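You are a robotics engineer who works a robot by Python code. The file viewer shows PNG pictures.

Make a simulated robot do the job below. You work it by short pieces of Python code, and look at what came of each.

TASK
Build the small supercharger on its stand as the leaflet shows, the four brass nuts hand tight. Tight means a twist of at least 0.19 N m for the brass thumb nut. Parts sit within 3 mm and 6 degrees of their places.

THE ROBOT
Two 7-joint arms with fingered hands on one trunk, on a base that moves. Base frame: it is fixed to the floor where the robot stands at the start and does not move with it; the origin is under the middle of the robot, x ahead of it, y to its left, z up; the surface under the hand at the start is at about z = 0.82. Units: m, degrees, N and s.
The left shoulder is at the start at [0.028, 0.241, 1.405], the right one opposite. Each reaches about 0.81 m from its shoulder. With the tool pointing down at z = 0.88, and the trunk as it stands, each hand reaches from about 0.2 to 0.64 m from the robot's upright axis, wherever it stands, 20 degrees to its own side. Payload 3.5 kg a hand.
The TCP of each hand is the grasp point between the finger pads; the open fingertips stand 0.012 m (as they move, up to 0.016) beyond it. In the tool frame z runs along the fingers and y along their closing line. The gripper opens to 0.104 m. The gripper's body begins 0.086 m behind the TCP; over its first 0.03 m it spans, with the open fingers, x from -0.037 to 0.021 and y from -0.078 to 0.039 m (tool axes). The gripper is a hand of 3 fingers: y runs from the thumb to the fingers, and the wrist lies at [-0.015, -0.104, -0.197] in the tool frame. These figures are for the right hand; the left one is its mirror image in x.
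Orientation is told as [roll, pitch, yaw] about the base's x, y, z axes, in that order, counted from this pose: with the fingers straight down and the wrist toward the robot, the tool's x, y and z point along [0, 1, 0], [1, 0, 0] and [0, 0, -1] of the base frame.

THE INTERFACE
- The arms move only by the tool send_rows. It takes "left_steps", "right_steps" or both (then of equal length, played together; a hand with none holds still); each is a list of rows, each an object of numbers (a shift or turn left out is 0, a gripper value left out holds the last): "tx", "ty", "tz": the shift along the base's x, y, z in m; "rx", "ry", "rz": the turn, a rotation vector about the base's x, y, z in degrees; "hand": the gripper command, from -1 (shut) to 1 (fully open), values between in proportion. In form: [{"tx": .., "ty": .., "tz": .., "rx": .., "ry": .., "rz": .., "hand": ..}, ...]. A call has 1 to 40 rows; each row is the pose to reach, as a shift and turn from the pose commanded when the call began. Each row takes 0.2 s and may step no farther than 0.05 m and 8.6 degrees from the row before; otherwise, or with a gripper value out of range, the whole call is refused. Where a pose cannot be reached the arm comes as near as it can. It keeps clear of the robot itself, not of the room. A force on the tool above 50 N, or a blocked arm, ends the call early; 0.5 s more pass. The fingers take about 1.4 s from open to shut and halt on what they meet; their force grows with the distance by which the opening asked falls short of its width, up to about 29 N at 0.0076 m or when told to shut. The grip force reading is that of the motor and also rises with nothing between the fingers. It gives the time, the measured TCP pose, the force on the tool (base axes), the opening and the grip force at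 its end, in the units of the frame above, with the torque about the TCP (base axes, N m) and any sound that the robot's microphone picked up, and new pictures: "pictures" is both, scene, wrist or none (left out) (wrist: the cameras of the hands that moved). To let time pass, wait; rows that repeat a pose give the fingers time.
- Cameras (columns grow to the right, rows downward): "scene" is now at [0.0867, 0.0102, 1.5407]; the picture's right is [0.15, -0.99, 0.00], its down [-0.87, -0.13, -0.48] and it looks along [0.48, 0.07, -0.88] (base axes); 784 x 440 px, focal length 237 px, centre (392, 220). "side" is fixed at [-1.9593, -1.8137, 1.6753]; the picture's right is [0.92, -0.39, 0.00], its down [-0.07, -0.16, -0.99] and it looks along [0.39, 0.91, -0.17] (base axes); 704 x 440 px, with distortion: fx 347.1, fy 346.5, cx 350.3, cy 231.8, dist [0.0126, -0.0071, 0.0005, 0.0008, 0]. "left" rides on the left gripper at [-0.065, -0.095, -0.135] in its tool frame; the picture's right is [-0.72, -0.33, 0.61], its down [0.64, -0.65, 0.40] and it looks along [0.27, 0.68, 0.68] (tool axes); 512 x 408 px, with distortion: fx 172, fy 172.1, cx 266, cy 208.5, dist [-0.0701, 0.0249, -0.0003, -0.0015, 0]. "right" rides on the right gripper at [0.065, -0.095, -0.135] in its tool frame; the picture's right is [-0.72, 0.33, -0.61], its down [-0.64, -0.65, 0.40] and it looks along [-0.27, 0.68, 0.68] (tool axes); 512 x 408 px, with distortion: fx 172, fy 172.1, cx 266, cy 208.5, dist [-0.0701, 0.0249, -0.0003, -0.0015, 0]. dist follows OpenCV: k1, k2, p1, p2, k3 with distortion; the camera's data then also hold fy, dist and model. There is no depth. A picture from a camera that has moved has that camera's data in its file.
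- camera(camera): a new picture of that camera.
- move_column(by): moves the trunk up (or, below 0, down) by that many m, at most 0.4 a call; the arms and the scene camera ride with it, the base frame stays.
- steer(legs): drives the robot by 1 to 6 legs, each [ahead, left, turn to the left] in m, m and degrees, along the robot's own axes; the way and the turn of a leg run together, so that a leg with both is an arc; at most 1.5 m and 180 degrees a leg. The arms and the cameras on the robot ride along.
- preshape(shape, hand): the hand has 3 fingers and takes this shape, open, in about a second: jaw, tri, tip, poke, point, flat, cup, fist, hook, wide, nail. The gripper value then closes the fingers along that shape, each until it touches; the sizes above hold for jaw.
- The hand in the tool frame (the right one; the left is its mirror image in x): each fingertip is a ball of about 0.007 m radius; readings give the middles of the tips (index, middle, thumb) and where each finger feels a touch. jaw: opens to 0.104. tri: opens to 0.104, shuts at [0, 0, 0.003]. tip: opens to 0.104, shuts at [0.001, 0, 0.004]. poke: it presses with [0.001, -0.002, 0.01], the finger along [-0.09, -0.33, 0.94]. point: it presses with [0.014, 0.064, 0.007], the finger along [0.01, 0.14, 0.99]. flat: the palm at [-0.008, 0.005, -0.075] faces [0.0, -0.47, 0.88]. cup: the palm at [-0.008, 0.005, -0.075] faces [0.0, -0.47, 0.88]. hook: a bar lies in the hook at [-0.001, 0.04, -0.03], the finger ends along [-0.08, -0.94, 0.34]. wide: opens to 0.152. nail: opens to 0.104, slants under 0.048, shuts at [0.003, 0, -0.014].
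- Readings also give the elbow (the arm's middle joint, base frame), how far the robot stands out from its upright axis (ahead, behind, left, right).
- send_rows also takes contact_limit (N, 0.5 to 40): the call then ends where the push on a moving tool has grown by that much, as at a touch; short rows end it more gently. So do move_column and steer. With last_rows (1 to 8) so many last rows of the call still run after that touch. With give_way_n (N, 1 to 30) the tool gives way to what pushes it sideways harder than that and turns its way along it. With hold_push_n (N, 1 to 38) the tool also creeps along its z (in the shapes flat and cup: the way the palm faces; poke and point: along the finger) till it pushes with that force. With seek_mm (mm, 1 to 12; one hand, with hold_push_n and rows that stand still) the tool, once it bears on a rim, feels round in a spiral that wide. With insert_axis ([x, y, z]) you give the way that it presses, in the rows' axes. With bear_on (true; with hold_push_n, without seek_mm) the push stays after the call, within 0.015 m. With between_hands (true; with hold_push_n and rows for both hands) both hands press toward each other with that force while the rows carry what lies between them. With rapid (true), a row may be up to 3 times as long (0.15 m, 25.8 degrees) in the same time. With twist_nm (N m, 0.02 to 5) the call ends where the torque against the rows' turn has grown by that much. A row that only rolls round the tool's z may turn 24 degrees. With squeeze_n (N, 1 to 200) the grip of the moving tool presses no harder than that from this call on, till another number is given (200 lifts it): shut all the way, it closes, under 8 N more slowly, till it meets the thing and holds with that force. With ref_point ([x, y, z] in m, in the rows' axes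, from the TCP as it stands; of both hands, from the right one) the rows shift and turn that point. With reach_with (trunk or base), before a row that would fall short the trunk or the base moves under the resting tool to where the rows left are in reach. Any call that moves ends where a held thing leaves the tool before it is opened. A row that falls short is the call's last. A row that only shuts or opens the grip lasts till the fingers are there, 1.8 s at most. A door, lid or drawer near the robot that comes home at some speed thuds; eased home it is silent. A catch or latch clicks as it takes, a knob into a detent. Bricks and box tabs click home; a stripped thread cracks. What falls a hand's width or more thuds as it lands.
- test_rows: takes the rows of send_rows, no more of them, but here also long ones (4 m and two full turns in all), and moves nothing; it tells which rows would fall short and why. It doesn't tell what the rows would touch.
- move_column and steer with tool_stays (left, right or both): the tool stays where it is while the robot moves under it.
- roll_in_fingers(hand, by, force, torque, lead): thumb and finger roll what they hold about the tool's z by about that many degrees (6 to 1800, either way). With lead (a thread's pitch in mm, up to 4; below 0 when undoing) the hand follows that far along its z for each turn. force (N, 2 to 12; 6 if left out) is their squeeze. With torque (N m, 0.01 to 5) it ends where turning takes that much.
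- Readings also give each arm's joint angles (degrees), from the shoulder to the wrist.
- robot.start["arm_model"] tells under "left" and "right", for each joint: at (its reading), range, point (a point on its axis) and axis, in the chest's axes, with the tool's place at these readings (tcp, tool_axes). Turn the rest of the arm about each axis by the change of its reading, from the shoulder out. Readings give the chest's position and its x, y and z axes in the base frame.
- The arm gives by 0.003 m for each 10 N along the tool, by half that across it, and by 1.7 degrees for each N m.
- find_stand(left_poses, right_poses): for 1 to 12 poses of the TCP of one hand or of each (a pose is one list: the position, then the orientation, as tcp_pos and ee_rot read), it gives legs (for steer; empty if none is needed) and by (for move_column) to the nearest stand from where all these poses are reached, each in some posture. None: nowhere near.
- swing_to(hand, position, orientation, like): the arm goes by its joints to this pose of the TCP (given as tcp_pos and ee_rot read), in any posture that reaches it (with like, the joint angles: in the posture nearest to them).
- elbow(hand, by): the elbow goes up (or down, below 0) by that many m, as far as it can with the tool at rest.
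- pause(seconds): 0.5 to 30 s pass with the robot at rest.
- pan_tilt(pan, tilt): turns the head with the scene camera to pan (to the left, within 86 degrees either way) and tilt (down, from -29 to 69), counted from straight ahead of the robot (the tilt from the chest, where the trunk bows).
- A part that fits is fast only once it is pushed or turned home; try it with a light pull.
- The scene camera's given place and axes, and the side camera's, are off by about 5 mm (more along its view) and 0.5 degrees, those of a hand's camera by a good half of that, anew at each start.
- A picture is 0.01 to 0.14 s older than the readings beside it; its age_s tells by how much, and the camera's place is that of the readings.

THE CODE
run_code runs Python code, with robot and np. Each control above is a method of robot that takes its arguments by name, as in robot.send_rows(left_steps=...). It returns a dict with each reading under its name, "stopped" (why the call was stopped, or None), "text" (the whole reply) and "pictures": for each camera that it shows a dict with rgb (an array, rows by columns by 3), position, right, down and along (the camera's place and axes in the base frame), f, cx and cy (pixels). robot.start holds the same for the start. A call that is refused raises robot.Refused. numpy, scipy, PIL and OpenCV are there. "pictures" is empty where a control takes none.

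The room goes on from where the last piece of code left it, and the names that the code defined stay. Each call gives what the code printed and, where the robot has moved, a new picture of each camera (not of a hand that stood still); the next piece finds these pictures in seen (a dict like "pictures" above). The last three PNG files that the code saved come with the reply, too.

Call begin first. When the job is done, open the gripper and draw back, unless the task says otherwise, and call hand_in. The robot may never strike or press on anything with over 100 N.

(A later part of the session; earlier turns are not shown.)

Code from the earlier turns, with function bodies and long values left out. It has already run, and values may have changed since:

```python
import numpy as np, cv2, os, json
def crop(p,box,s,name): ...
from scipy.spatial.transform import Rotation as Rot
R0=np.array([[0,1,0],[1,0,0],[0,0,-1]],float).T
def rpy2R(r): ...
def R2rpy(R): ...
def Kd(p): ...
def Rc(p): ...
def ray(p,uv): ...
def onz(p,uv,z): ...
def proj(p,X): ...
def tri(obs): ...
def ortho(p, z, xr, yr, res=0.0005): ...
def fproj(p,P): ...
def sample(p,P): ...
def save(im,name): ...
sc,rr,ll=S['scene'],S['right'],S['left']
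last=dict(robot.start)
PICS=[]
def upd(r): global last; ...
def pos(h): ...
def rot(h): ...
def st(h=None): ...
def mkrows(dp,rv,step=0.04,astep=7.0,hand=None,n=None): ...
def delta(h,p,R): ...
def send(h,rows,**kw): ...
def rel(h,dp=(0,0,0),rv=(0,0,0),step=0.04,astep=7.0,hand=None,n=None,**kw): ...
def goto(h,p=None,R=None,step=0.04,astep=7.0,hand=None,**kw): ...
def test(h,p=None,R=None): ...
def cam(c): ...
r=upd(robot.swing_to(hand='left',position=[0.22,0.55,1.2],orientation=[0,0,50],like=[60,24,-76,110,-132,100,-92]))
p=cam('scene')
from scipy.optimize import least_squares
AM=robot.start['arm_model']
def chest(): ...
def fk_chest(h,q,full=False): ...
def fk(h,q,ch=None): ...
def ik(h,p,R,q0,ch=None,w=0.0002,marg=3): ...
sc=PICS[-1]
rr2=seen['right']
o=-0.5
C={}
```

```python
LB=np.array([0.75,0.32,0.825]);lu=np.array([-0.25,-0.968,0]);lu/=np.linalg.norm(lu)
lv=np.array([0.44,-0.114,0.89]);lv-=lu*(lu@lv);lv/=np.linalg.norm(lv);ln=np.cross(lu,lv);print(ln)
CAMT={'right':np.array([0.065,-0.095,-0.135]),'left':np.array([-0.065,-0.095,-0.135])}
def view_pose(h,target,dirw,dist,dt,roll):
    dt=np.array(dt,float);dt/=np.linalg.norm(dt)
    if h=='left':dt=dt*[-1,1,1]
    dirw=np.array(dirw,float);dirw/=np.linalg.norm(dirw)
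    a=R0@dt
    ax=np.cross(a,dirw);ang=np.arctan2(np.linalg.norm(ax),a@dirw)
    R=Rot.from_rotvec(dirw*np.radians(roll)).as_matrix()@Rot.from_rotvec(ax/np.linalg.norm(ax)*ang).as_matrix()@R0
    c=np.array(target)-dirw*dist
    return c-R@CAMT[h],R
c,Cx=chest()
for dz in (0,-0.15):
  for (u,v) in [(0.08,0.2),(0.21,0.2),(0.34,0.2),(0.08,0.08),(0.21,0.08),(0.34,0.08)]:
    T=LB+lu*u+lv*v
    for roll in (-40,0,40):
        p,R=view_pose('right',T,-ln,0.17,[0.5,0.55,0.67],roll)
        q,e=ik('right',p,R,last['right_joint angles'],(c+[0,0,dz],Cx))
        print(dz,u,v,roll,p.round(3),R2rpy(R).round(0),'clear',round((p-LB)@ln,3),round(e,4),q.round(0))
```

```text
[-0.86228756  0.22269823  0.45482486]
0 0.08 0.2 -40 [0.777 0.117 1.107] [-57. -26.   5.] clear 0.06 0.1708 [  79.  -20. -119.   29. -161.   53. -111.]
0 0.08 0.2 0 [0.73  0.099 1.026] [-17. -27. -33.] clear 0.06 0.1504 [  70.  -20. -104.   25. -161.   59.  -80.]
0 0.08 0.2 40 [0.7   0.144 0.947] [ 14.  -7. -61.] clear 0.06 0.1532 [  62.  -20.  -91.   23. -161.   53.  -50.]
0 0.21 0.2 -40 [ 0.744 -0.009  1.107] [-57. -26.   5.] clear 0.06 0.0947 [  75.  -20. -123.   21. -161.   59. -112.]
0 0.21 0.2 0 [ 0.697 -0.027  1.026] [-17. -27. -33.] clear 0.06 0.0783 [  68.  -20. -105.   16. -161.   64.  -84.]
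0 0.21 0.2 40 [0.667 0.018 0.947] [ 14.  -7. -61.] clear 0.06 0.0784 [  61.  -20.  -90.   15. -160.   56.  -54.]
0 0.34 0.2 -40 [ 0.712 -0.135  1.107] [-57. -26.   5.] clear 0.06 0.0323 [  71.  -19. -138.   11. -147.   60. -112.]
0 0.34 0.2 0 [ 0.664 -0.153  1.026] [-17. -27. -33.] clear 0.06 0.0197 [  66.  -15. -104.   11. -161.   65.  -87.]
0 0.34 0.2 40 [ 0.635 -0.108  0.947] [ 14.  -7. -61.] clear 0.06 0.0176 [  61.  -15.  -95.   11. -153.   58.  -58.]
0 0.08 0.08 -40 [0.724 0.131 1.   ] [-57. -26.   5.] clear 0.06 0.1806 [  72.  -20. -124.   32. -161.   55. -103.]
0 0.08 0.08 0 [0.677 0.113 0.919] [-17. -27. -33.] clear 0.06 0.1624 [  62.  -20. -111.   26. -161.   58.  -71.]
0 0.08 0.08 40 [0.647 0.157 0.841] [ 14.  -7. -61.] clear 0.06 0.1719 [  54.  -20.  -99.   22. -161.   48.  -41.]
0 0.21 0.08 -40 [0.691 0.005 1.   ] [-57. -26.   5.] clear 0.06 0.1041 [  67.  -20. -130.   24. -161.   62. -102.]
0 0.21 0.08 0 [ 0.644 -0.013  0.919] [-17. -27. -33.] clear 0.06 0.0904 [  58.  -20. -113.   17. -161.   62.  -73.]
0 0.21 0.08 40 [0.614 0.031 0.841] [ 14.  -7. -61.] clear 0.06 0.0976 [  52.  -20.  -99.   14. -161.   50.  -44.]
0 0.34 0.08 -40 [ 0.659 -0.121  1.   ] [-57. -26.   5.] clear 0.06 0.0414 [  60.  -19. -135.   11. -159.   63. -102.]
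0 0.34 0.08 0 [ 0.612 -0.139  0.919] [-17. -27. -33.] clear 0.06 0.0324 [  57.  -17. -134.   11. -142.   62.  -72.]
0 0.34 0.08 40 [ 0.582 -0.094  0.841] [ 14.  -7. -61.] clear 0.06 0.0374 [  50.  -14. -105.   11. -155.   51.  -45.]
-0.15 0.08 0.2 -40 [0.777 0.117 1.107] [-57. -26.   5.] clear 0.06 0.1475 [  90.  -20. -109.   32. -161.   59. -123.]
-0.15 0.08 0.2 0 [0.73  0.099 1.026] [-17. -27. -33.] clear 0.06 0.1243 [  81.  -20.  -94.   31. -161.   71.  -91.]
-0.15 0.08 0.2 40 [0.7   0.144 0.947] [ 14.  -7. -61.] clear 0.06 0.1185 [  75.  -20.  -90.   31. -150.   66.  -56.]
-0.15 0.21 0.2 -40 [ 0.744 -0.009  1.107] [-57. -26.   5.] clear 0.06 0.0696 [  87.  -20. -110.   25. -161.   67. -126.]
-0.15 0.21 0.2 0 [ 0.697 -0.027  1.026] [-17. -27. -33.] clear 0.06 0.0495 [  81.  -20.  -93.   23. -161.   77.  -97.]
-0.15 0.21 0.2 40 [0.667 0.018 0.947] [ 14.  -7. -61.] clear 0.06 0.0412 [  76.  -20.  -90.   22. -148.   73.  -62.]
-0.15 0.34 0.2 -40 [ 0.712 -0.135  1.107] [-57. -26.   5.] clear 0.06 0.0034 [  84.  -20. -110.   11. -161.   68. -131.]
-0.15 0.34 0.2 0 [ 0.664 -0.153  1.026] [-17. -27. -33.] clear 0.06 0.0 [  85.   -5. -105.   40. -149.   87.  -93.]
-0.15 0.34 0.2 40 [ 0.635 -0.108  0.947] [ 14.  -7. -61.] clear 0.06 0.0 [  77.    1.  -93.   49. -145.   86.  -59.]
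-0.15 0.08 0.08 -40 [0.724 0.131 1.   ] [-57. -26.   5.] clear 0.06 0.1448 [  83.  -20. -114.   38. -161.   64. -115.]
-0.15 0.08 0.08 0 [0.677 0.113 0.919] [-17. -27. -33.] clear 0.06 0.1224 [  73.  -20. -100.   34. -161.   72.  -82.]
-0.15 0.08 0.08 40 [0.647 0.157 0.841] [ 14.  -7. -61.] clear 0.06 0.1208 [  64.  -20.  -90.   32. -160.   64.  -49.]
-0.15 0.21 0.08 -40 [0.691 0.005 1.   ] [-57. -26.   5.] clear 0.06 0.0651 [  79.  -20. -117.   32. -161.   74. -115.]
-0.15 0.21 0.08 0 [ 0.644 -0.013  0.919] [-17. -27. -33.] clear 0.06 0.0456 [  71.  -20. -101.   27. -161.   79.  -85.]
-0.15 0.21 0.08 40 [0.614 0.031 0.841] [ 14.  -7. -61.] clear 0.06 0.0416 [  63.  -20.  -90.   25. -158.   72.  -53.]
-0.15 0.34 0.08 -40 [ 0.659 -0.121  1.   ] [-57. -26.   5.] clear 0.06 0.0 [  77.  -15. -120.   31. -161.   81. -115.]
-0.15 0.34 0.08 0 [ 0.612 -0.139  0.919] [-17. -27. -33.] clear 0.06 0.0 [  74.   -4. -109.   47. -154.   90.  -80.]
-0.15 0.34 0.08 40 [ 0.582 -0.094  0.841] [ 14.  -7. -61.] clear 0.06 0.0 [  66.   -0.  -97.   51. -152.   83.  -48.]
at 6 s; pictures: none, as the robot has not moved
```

```python
r=upd(robot.move_column(by=-0.13));print(r['text'])
VP={}
for h,L in (('right',[(0.34,0.2),(0.34,0.08),(0.25,0.2),(0.25,0.08)]),('left',[(0.08,0.2),(0.08,0.08),(0.18,0.2),(0.18,0.08)])):
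  for (u,v) in L:
    T=LB+lu*u+lv*v
    for roll in (-20,0,20):
        p,R=view_pose(h,T,-ln,0.17,[0.5,0.55,0.67],roll)
        q,e=ik(h,p,R,last[h+'_joint angles'])
        print(h,u,v,roll,p.round(3),R2rpy(R).round(0),'clear',round((p-LB)@ln,3),round(e,4),q.round(0),fk(h,q)[2][[3,5]].round(2).tolist())
```

```text
time: 7.9
left_tcp_pos: [0.2211, 0.5502, 1.0713]
left_ee_rot: [0.2, 0.1, 50.1]
left_wrist_force: [-0.2, -1.0, 0.2]
left_moment: [0.0, -0.02, 0.01]
left_width: 0.1037
left_finger_force: 0.0
left_shape: jaw
left_fingertips: [[-0.0058, 0.059, 0.0032], [0.0107, 0.0593, 0.0044], [0.0005, -0.0589, 0.0026]]
left_joint angles: [45.0, 138.4, -73.1, 139.2, -129.2, 38.6, -90.6]
left_elbow: [-0.08, 0.4615, 1.4368]
right_tcp_pos: [0.3672, -0.1766, 1.0678]
right_ee_rot: [-0.9, 2.5, -12.6]
right_wrist_force: [0.4, -0.2, 0.5]
right_moment: [0.01, -0.03, 0.01]
right_width: 0.1036
right_finger_force: 0.1
right_shape: jaw
right_fingertips: [[0.006, 0.0577, 0.0033], [-0.011, 0.0597, 0.0043], [0.0, -0.0592, 0.0023]]
right_joint angles: [82.4, 47.7, -78.9, 143.9, -127.2, 107.1, -80.0]
right_elbow: [0.27, -0.4421, 1.232]
trunk travel left (down, up): [-0.37, 0.384]
robot x, y, heading: [0.002, -0.0014, -0.1]
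stands out: [0.443, 0.24, 0.621, 0.51]
chest position: [0.0271, 0.0, 1.2761]
chest axes: [[0.997, 0.0, -0.0778], [0.0, 1.0, -0.0001], [0.0778, 0.0001, 0.997]]
head pan, tilt: [8.8, 61.3]
the right hand was carried 0.01 m aside
right 0.34 0.2 -20 [ 0.687 -0.152  1.069] [-37. -30. -14.] clear 0.06 0.0 [  88.   -6. -108.   42. -157.   87. -107.] [[0.34, -0.18, 1.23], [0.55, -0.01, 1.16]]
right 0.34 0.2 0 [ 0.664 -0.153  1.026] [-17. -27. -33.] clear 0.06 0.0 [  85.   -1. -102.   49. -154.   91.  -90.] [[0.34, -0.21, 1.22], [0.54, -0.02, 1.15]]
right 0.34 0.2 20 [ 0.646 -0.138  0.984] [ -0. -19. -49.] clear 0.06 0.0 [  81.    2.  -95.   53. -152.   92.  -73.] [[0.34, -0.22, 1.2], [0.53, -0.03, 1.14]]
right 0.34 0.08 -20 [ 0.634 -0.138  0.962] [-37. -30. -14.] clear 0.06 0.0 [  78.   -6. -113.   47. -161.   92.  -95.] [[0.33, -0.18, 1.18], [0.49, 0.01, 1.05]]
right 0.34 0.08 0 [ 0.612 -0.139  0.919] [-17. -27. -33.] clear 0.06 0.0 [  76.   -3. -111.   52. -154.   92.  -76.] [[0.33, -0.2, 1.17], [0.48, -0.0, 1.04]]
right 0.34 0.08 20 [ 0.593 -0.124  0.877] [ -0. -19. -49.] clear 0.06 0.0 [  69.    0. -100.   54. -158.   91.  -62.] [[0.32, -0.21, 1.14], [0.47, -0.01, 1.03]]
right 0.25 0.2 -20 [ 0.71  -0.064  1.069] [-37. -30. -14.] clear 0.06 0.0292 [  85.  -20. -103.   22. -161.   77. -111.] [[0.32, -0.11, 1.22], [0.54, 0.05, 1.17]]
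right 0.25 0.2 0 [ 0.687 -0.066  1.026] [-17. -27. -33.] clear 0.06 0.0207 [  82.  -20.  -95.   21. -161.   80.  -96.] [[0.31, -0.11, 1.21], [0.54, 0.05, 1.15]]
right 0.25 0.2 20 [ 0.669 -0.05   0.984] [ -0. -19. -49.] clear 0.06 0.015 [  79.  -20.  -90.   20. -157.   80.  -80.] [[0.31, -0.11, 1.2], [0.53, 0.05, 1.14]]
right 0.25 0.08 -20 [ 0.657 -0.051  0.962] [-37. -30. -14.] clear 0.06 0.0272 [  75.  -20. -112.   27. -161.   82.  -99.] [[0.3, -0.11, 1.17], [0.49, 0.07, 1.07]]
right 0.25 0.08 0 [ 0.634 -0.052  0.919] [-17. -27. -33.] clear 0.06 0.0196 [  71.  -20. -103.   25. -161.   82.  -84.] [[0.3, -0.11, 1.16], [0.49, 0.06, 1.05]]
right 0.25 0.08 20 [ 0.616 -0.037  0.877] [ -0. -19. -49.] clear 0.06 0.0157 [  67.  -20.  -96.   23. -161.   79.  -68.] [[0.29, -0.11, 1.15], [0.48, 0.06, 1.04]]
left 0.08 0.2 -20 [0.753 0.346 0.95 ] [-13.  -9.  31.] clear 0.06 0.0065 [  76.   13.  -58.   11. -139.   32. -137.] [[0.34, 0.29, 1.19], [0.6, 0.33, 1.12]]
left 0.08 0.2 0 [0.778 0.365 0.987] [  2. -20.  18.] clear 0.06 0.0085 [  78.   13.  -61.   11. -151.   26. -142.] [[0.34, 0.28, 1.2], [0.61, 0.32, 1.14]]
left 0.08 0.2 20 [0.801 0.368 1.03 ] [ 19. -27.   2.] clear 0.06 0.0087 [  80.   12.  -69.   11. -161.   20. -143.] [[0.34, 0.28, 1.21], [0.61, 0.31, 1.15]]
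left 0.08 0.08 -20 [0.701 0.36  0.843] [-13.  -9.  31.] clear 0.06 0.0 [  66.   18.  -79.   18. -132.   22. -121.] [[0.31, 0.31, 1.14], [0.56, 0.34, 1.01]]
left 0.08 0.08 0 [0.725 0.379 0.881] [  2. -20.  18.] clear 0.06 0.0 [  69.   20.  -89.   22. -154.   21. -109.] [[0.31, 0.32, 1.15], [0.56, 0.34, 1.03]]
left 0.08 0.08 20 [0.748 0.382 0.923] [ 19. -27.   2.] clear 0.06 0.0051 [  72.   11. -113.    5. -158.   11. -101.] [[0.32, 0.27, 1.15], [0.57, 0.32, 1.04]]
left 0.18 0.2 -20 [0.728 0.249 0.95 ] [-13.  -9.  31.] clear 0.06 0.0 [  74.   19.  -76.   44. -148.   48. -104.] [[0.32, 0.31, 1.18], [0.59, 0.23, 1.12]]
left 0.18 0.2 0 [0.753 0.268 0.987] [  2. -20.  18.] clear 0.06 0.0 [  79.   18.  -85.   42. -154.   45. -110.] [[0.33, 0.31, 1.2], [0.59, 0.23, 1.14]]
left 0.18 0.2 20 [0.776 0.271 1.03 ] [ 19. -27.   2.] clear 0.06 0.0 [  83.   17.  -94.   40. -161.   42. -115.] [[0.34, 0.3, 1.21], [0.6, 0.21, 1.15]]
left 0.18 0.08 -20 [0.676 0.263 0.843] [-13.  -9.  31.] clear 0.06 0.0 [  63.   24.  -82.   49. -159.   42.  -88.] [[0.29, 0.34, 1.13], [0.53, 0.25, 1.01]]
left 0.18 0.08 0 [0.7   0.282 0.881] [  2. -20.  18.] clear 0.06 0.0 [  75.   23. -108.   50. -161.   41.  -81.] [[0.32, 0.33, 1.17], [0.54, 0.24, 1.03]]
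left 0.18 0.08 20 [0.723 0.285 0.923] [ 19. -27.   2.] clear 0.06 0.0 [  88.   16. -137.   51. -161.   42.  -72.] [[0.34, 0.3, 1.22], [0.54, 0.23, 1.04]]
at 8 s; pictures: scene, right, left, side
```

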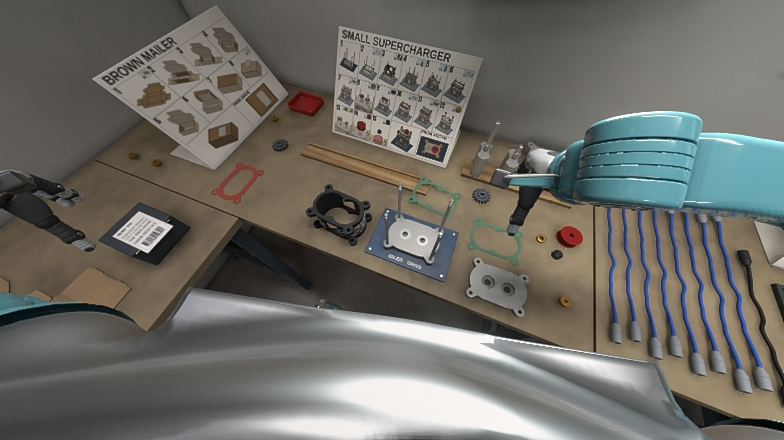

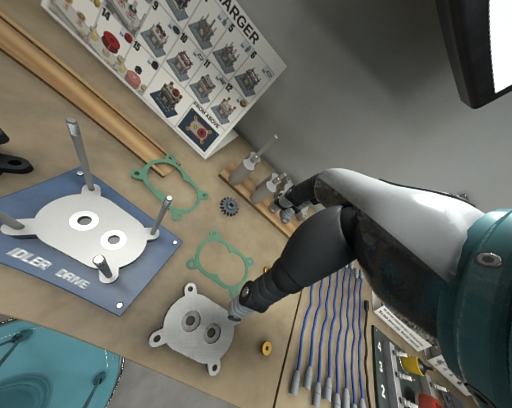

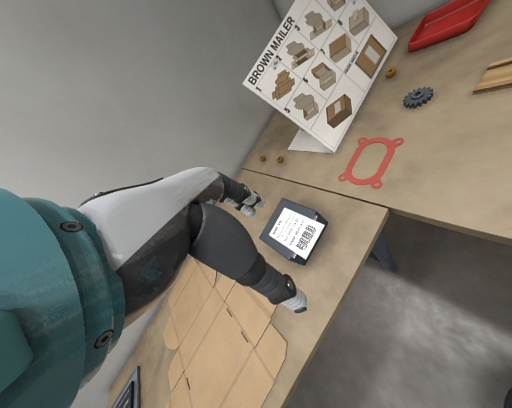

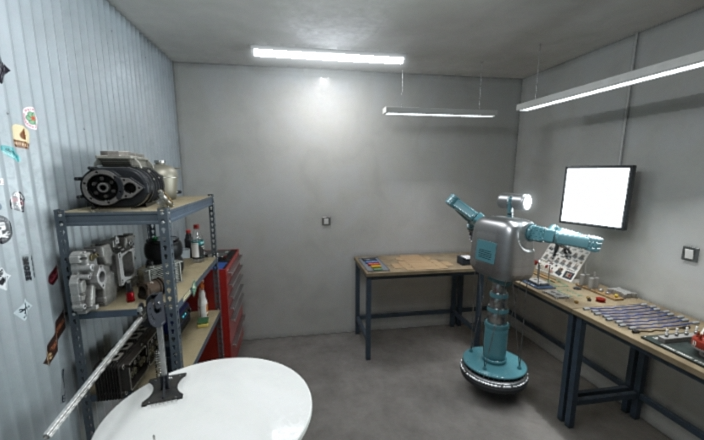

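```python
def leaf(p,ur,vr,res=0.00025):
    us=np.arange(ur[0],ur[1],res);vs=np.arange(vr[1],vr[0],-res)
    U,V=np.meshgrid(us,vs)
    P=LB+U.reshape(-1,1)*lu+V.reshape(-1,1)*lv
    return sample(p,P).reshape(len(vs),len(us),3)
def multi(c,n=4):
    ps=[robot.camera(camera=c)['pictures'][c] for i in range(n)]
    p=dict(ps[0]);p['rgb']=np.mean([q['rgb'].astype(float) for q in ps],0).round().astype(np.uint8)
    p['tcp']=(pos(c),rot(c)) if c in('left','right') else None
    PICS.append(p);return p
rel('right',(0.06,0.03,0.04),hand=-0.85,n=6)
p,R=view_pose('right',LB+lu*0.32+lv*0.19,-ln,0.19,[0.5,0.55,0.67],-5)
print(test('right',p,R))
goto('right',p,R,step=0.03);st('right')
p1=multi('right')
save(leaf(p1,(0.1,0.44),(-0.01,0.30)),'a.png')
```

```text
every row is in reach
right fingertips at the last pose, as now bent (base frame): [[0.666, -0.132, 1.037], [0.656, -0.144, 1.044], [0.642, -0.125, 1.029]]
right [0.6514, -0.128, 1.0388] [-22.2, -27.9, -28.1] F [-0.5, 0.1, 0.1] M [-0.03, 0.03, -0.02] w 0.0062 g 0.0 q [87.8, -4.0, -106.4, 50.4, -150.7, 94.4, -91.4] stop None
at 12 s; pictures: scene, right, side, a.png
```

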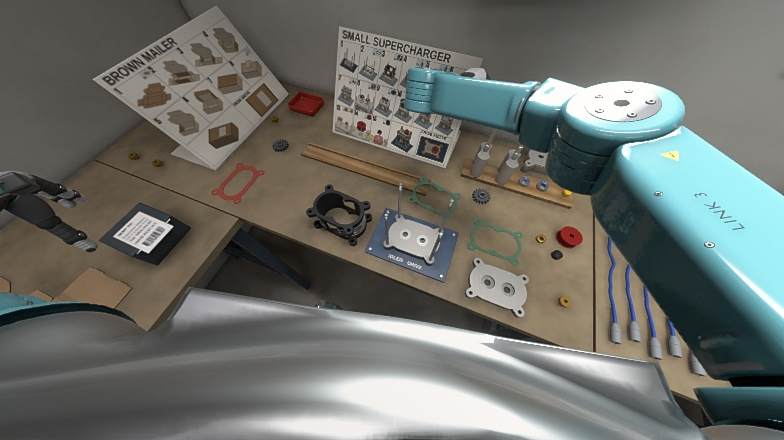

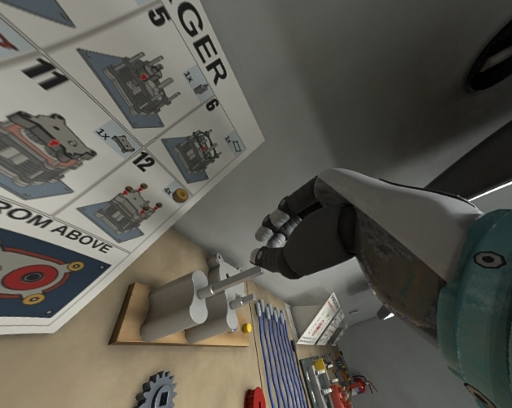

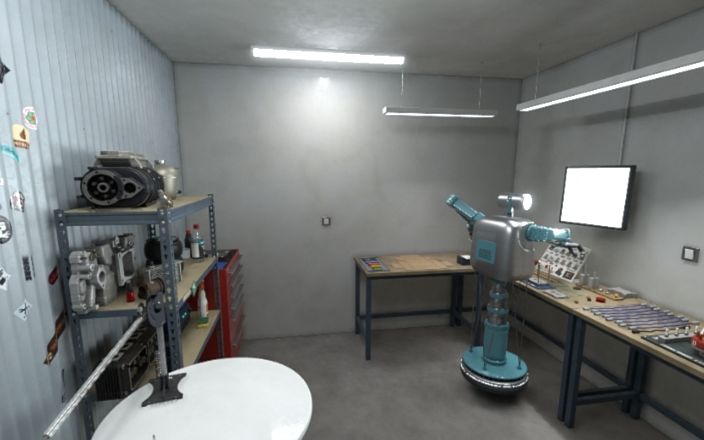

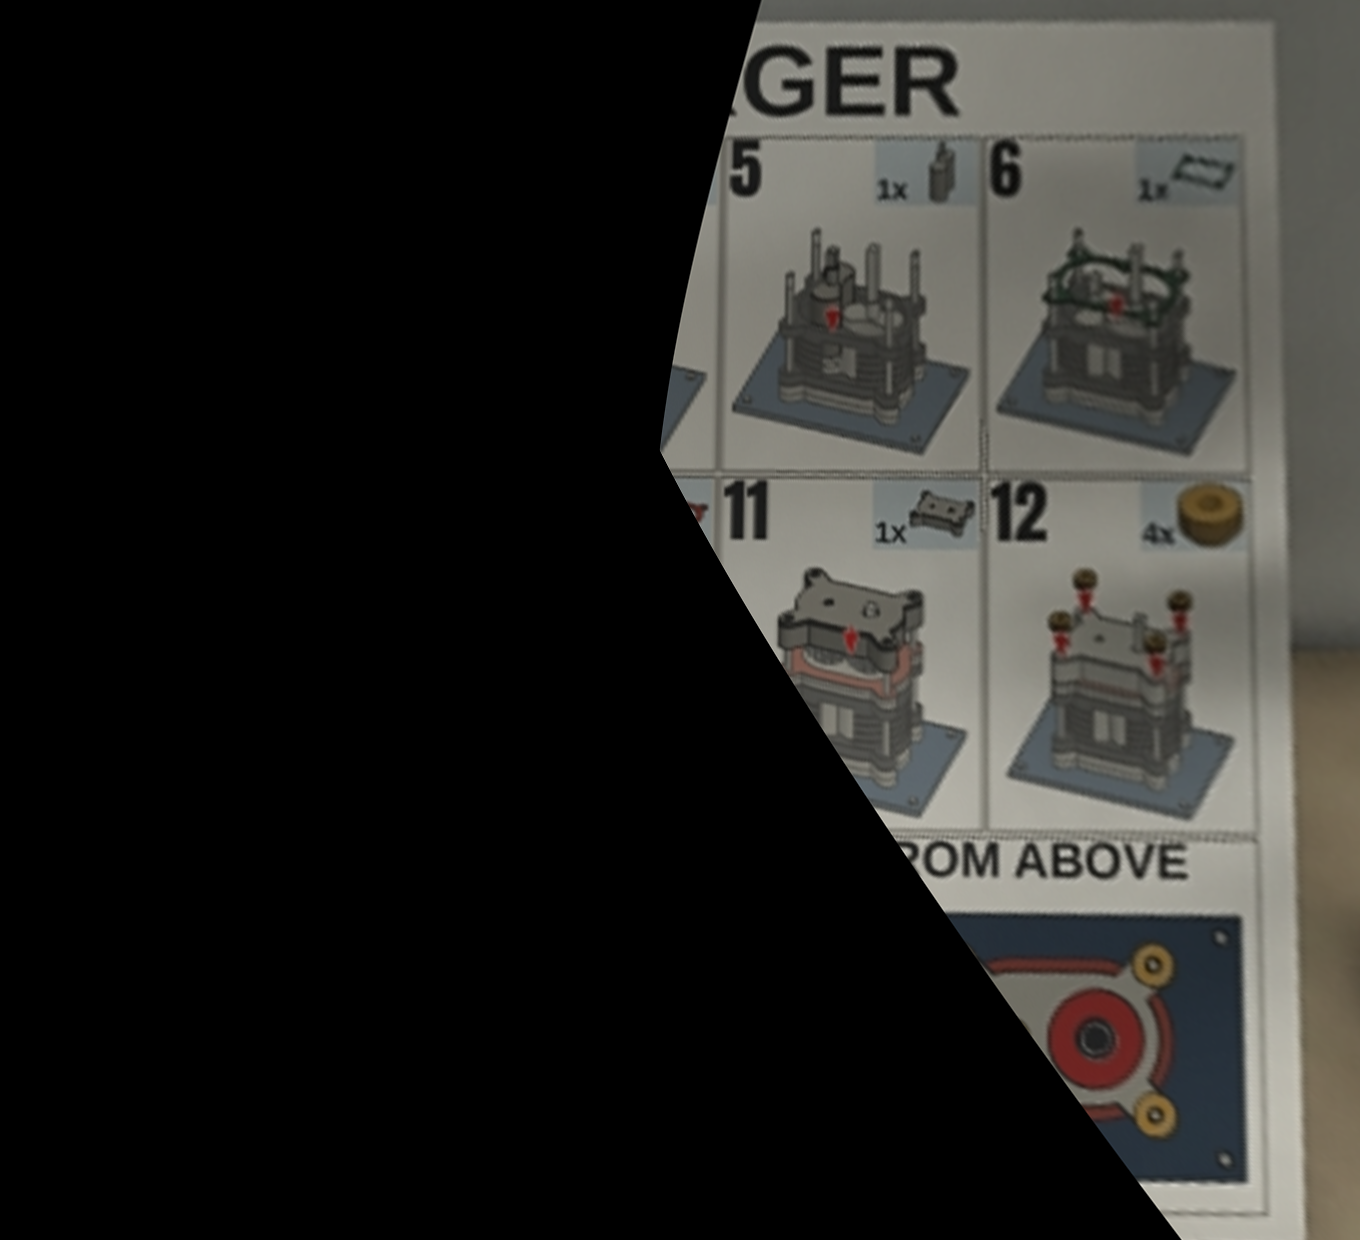

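```python
p,R=view_pose('right',LB+lu*0.30+lv*0.10,-ln,0.21,[0.35,0.55,0.75],-25)
print(p,R2rpy(R),(p-LB)@ln,test('right',p,R))
q,e=ik('right',p,R,last['right_joint angles']);print(q,e,fk('right',q)[2].round(2))
```

```text
[ 0.65002085 -0.07226221  0.99994733] [-40.45087806 -27.61520843  -0.06965956] 0.07842507068093693 every row is in reach
right fingertips at the last pose, as now bent (base frame): [[0.664, -0.071, 0.998], [0.658, -0.084, 1.008], [0.641, -0.075, 0.991]]
[  83.71007293  -10.07104163 -116.48448749   49.46515748 -157.18564929
   85.9671635  -101.23040446] 1.0302353030724879e-07 [[ 0.05 -0.17  1.28]
 [ 0.05 -0.24  1.28]
 [ 0.14 -0.22  1.26]
 [ 0.33 -0.16  1.21]
 [ 0.4  -0.1   1.17]
 [ 0.48  0.04  1.09]
 [ 0.53  0.02  1.08]]
at 12 s; pictures: scene, side
```

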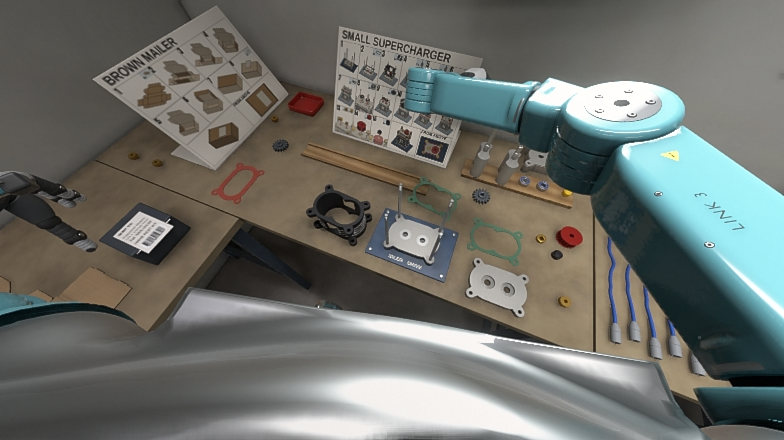

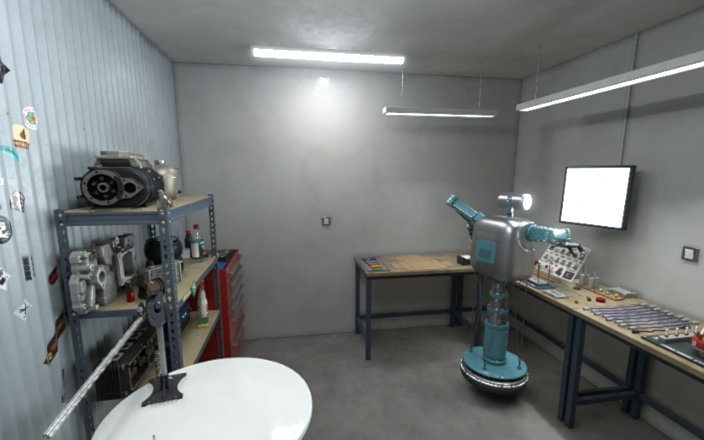

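```python
goto('right',p,R,step=0.03);st('right')
p2=multi('right')
save(leaf(p2,(0.2,0.44),(-0.01,0.22),0.0002),'a.png')
goto('right',[0.55,-0.15,1.1],[-10,-10,-10]);
goto('right',[0.45,-0.42,1.12],[0,0,-10]);st('right')
p,R=view_pose('left',LB+lu*0.10+lv*0.19,-ln,0.19,[0.45,0.55,0.70],10)
print(p,R2rpy(R))
print(test('left',[0.5,0.42,1.1],[0,0,20]))
```

```text
right [0.6499, -0.072, 0.9998] [-40.4, -27.9, 0.3] F [-0.1, 0.3, 0.2] M [-0.01, -0.01, 0.01] w 0.0062 g 0.0 q [81.0, -8.8, -109.9, 49.7, -164.2, 87.1, -104.3] stop None
right [0.4484, -0.4205, 1.1192] [0.2, 0.2, -10.2] F [-0.7, -0.4, 0.0] M [0.02, 0.02, 0.01] w 0.0062 g 0.0 q [104.5, 86.7, -91.9, 118.4, -111.0, 69.8, -134.7] stop None
[0.77026203 0.34689278 1.0090002 ] [  8.6130716  -25.1545834    8.02838365]
every row is in reach
left fingertips at the last pose, as now bent (base frame): [[0.558, 0.434, 1.097], [0.553, 0.45, 1.096], [0.446, 0.4, 1.098]]
at 16 s; pictures: scene, right, side, a.png
```

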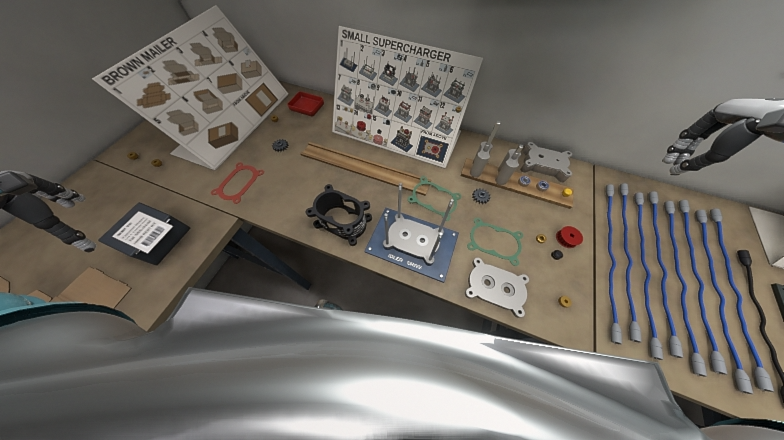

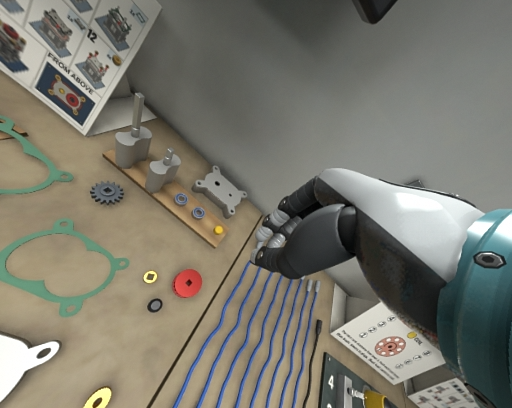

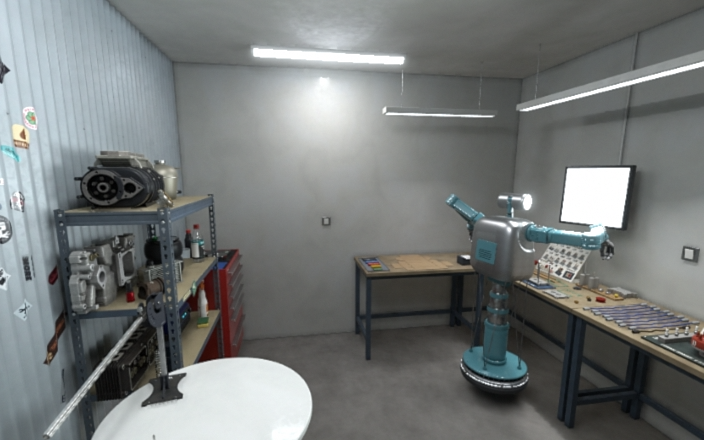

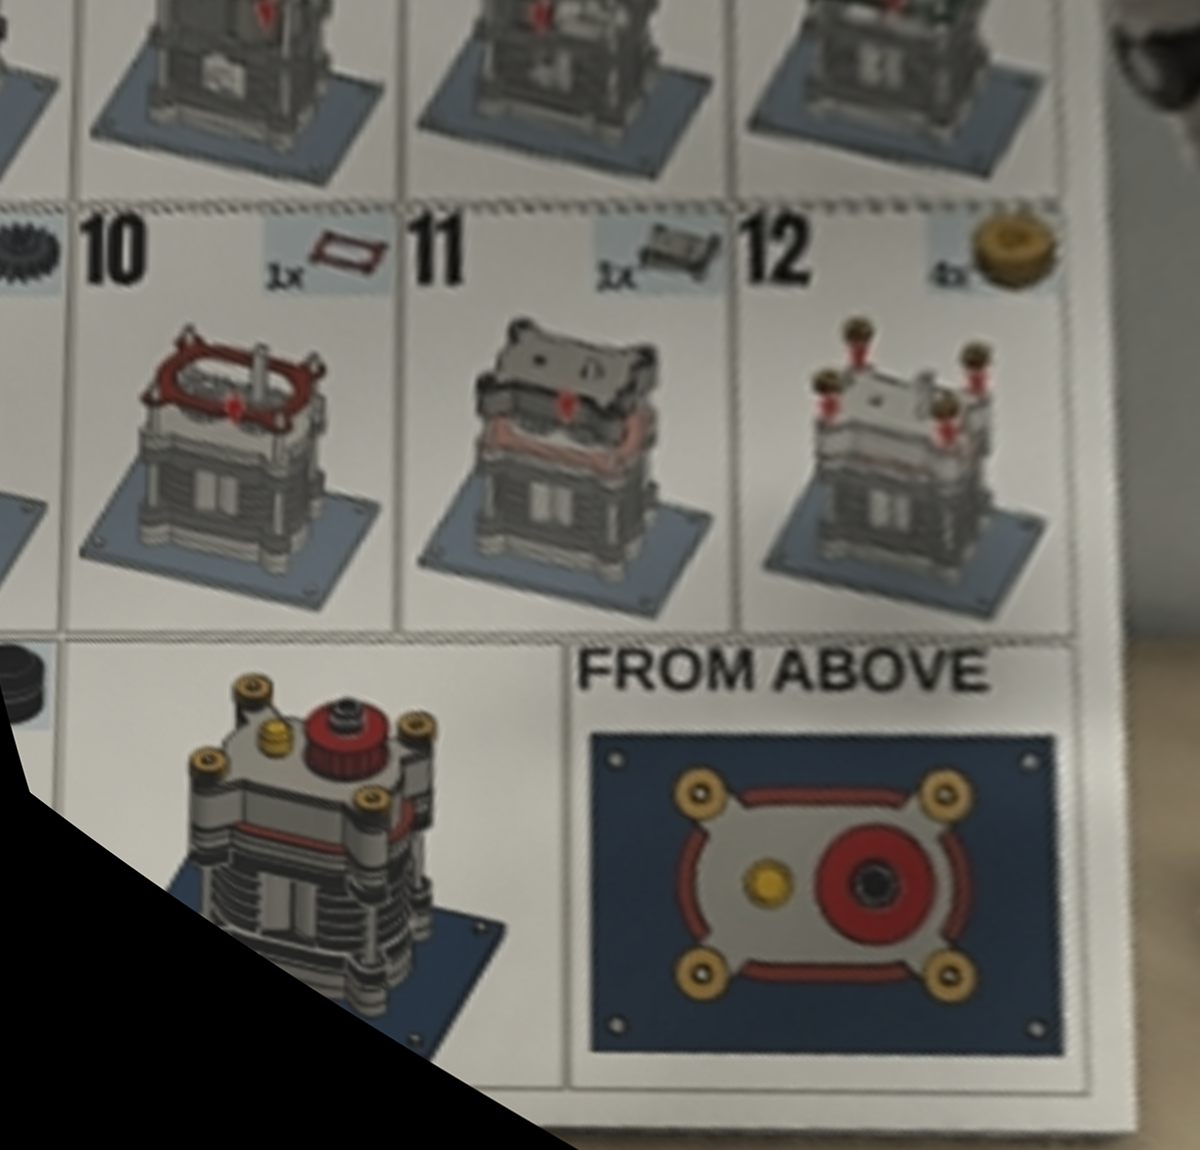

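```python
goto('left',[0.5,0.36,1.1],[0,0,20],hand=-0.85);st('left')
p,R=view_pose('left',LB+lu*0.07+lv*0.19,-ln,0.20,[0.40,0.55,0.72],10)
print(p,(p-LB)@ln,test('left',p,R))
p,R=view_pose('left',LB+lu*0.21+lv*0.19,-ln,0.19,[0.45,0.55,0.70],10)
print(p,(p-LB)@ln,test('left',p,R))
goto('left',p,R,step=0.03);st('left')
p3=multi('left')
save(leaf(p3,(0.0,0.28),(0.07,0.28),0.0002),'a.png')
```

```text
goto err [ 0.0001 -0.0015 -0.003 ] [ 0.  -0.1  0.3]
left [0.4999, 0.3615, 1.103] [0.0, 0.1, 19.7] F [0.3, -0.1, 0.0] M [-0.03, -0.03, 0.02] w 0.0073 g 0.1 q [52.8, 58.2, -31.5, 114.2, -133.8, 96.4, -127.6] stop None
[0.77514114 0.37045768 1.01363513] 0.07535389069861877 every row is in reach
left fingertips at the last pose, as now bent (base frame): [[0.784, 0.364, 1.01], [0.784, 0.381, 1.013], [0.771, 0.368, 1.007]]
[0.74275548 0.24038743 1.0090002 ] 0.0722051438274848 every row is in reach
left fingertips at the last pose, as now bent (base frame): [[0.752, 0.234, 1.005], [0.751, 0.251, 1.009], [0.739, 0.238, 1.002]]
goto err [-0.0029  0.0018  0.0011] [ 0.  -0.2 -0.3]
left [0.7457, 0.2386, 1.0079] [8.6, -25.0, 8.3] F [-0.2, -0.8, 1.0] M [-0.02, 0.02, 0.01] w 0.0061 g 0.2 q [78.1, 21.9, -85.3, 55.0, -164.0, 49.7, -109.5] stop None
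at 21 s; pictures: scene, left, side, a.png
```

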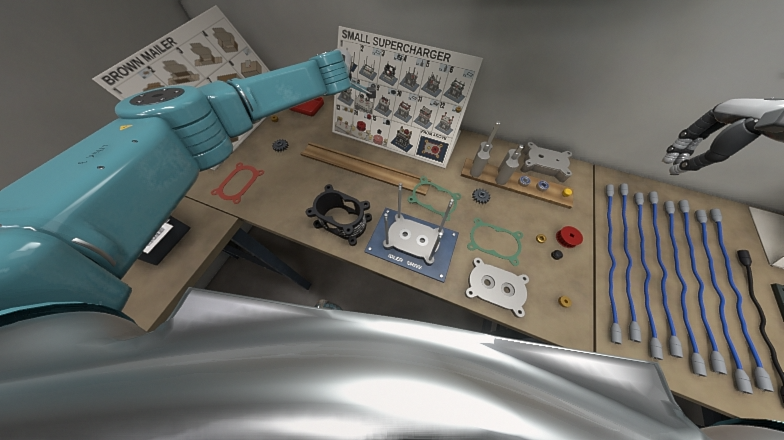

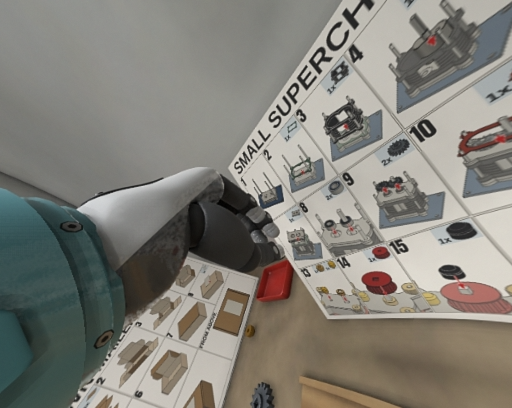

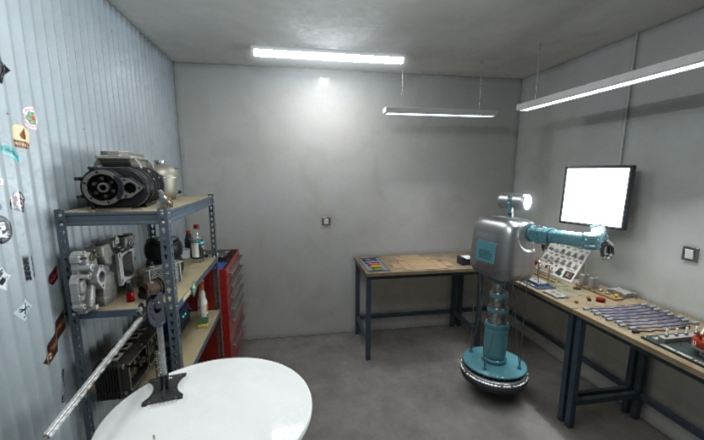

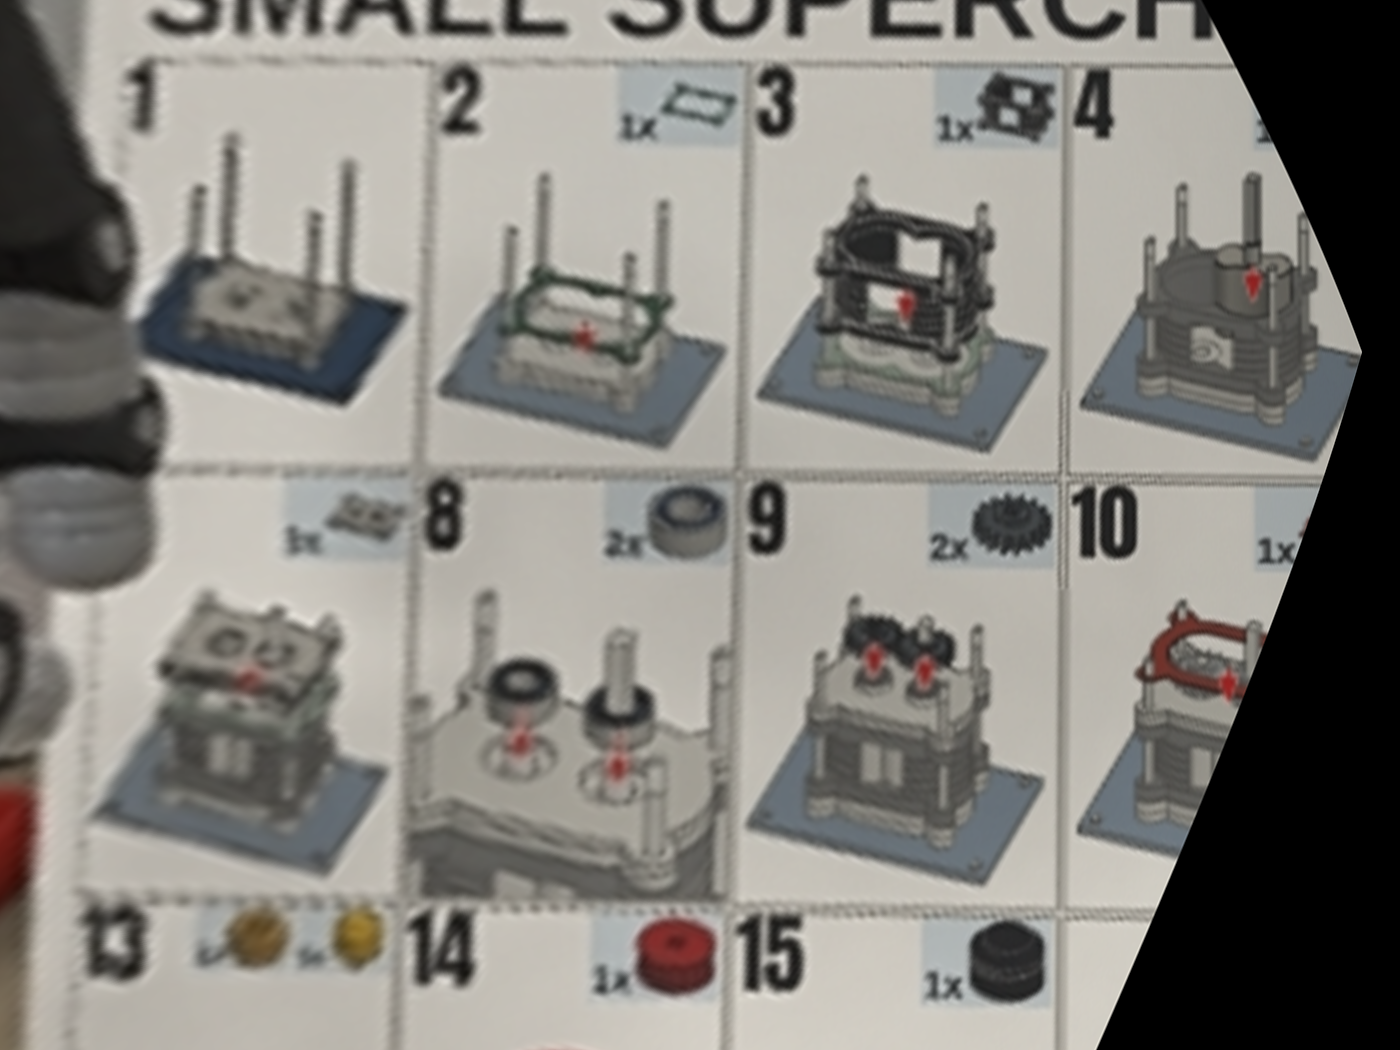

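```python
def bright(im,g=1.3): return np.clip(im.astype(float)*g,0,255).astype(np.uint8)
p,R=view_pose('left',LB+lu*0.25+lv*0.21,-ln,0.175,[0.45,0.55,0.70],10)
print(p,(p-LB)@ln); goto('left',p,R,step=0.03);st('left')
p4=multi('left')
save(bright(leaf(p4,(0.14,0.31),(0.17,0.28),0.00013),1.4),'a.png')
p,R=view_pose('left',LB+lu*0.10+lv*0.18,-ln,0.185,[0.45,0.55,0.70],10)
print(p,(p-LB)@ln); goto('left',p,R,step=0.03);st('left')
p5=multi('left')
save(leaf(p5,(0.0,0.17),(0.09,0.28),0.00016),'b.png')
p,R=view_pose('left',LB+lu*0.13+lv*0.07,-ln,0.185,[0.45,0.55,0.70],20)
print(p,(p-LB)@ln); goto('left',p,R,step=0.03);st('left')
p6=multi('left')
save(leaf(p6,(0.0,0.22),(0.0,0.11),0.00014),'c.png')
```

```text
[0.75449492 0.19604307 1.01998944] 0.057205143827484796
left [0.755, 0.1965, 1.019] [8.5, -25.1, 7.8] F [-0.9, 0.0, -0.2] M [0.03, 0.0, 0.0] w 0.0061 g 0.1 q [82.5, 14.9, -92.2, 49.2, -159.2, 49.8, -106.9] stop None
[0.77016971 0.34691662 0.99782026] 0.06720514382748485
goto err [ 0.0031 -0.0025  0.0018] [0.  0.5 0.3]
left [0.7671, 0.3494, 0.996] [8.5, -25.6, 7.8] F [-0.6, -0.2, 0.7] M [-0.01, 0.0, 0.01] w 0.0061 g 0.1 q [82.6, 25.1, -99.7, 37.9, -150.2, 27.7, -112.4] stop None
[0.72476996 0.32923537 0.92040571] 0.06720514382748491
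goto err [-0.0075 -0.0007 -0.0091] [ 0.8 -0.9 -1.1]
left [0.7323, 0.3299, 0.9295] [17.2, -27.0, 0.7] F [-0.2, -0.6, 0.0] M [0.02, 0.02, 0.0] w 0.0061 g 0.0 q [90.4, 18.1, -146.8, 48.9, -163.4, 31.6, -62.1] stop None
at 25 s; pictures: scene, left, side, a.png, b.png, c.png
```

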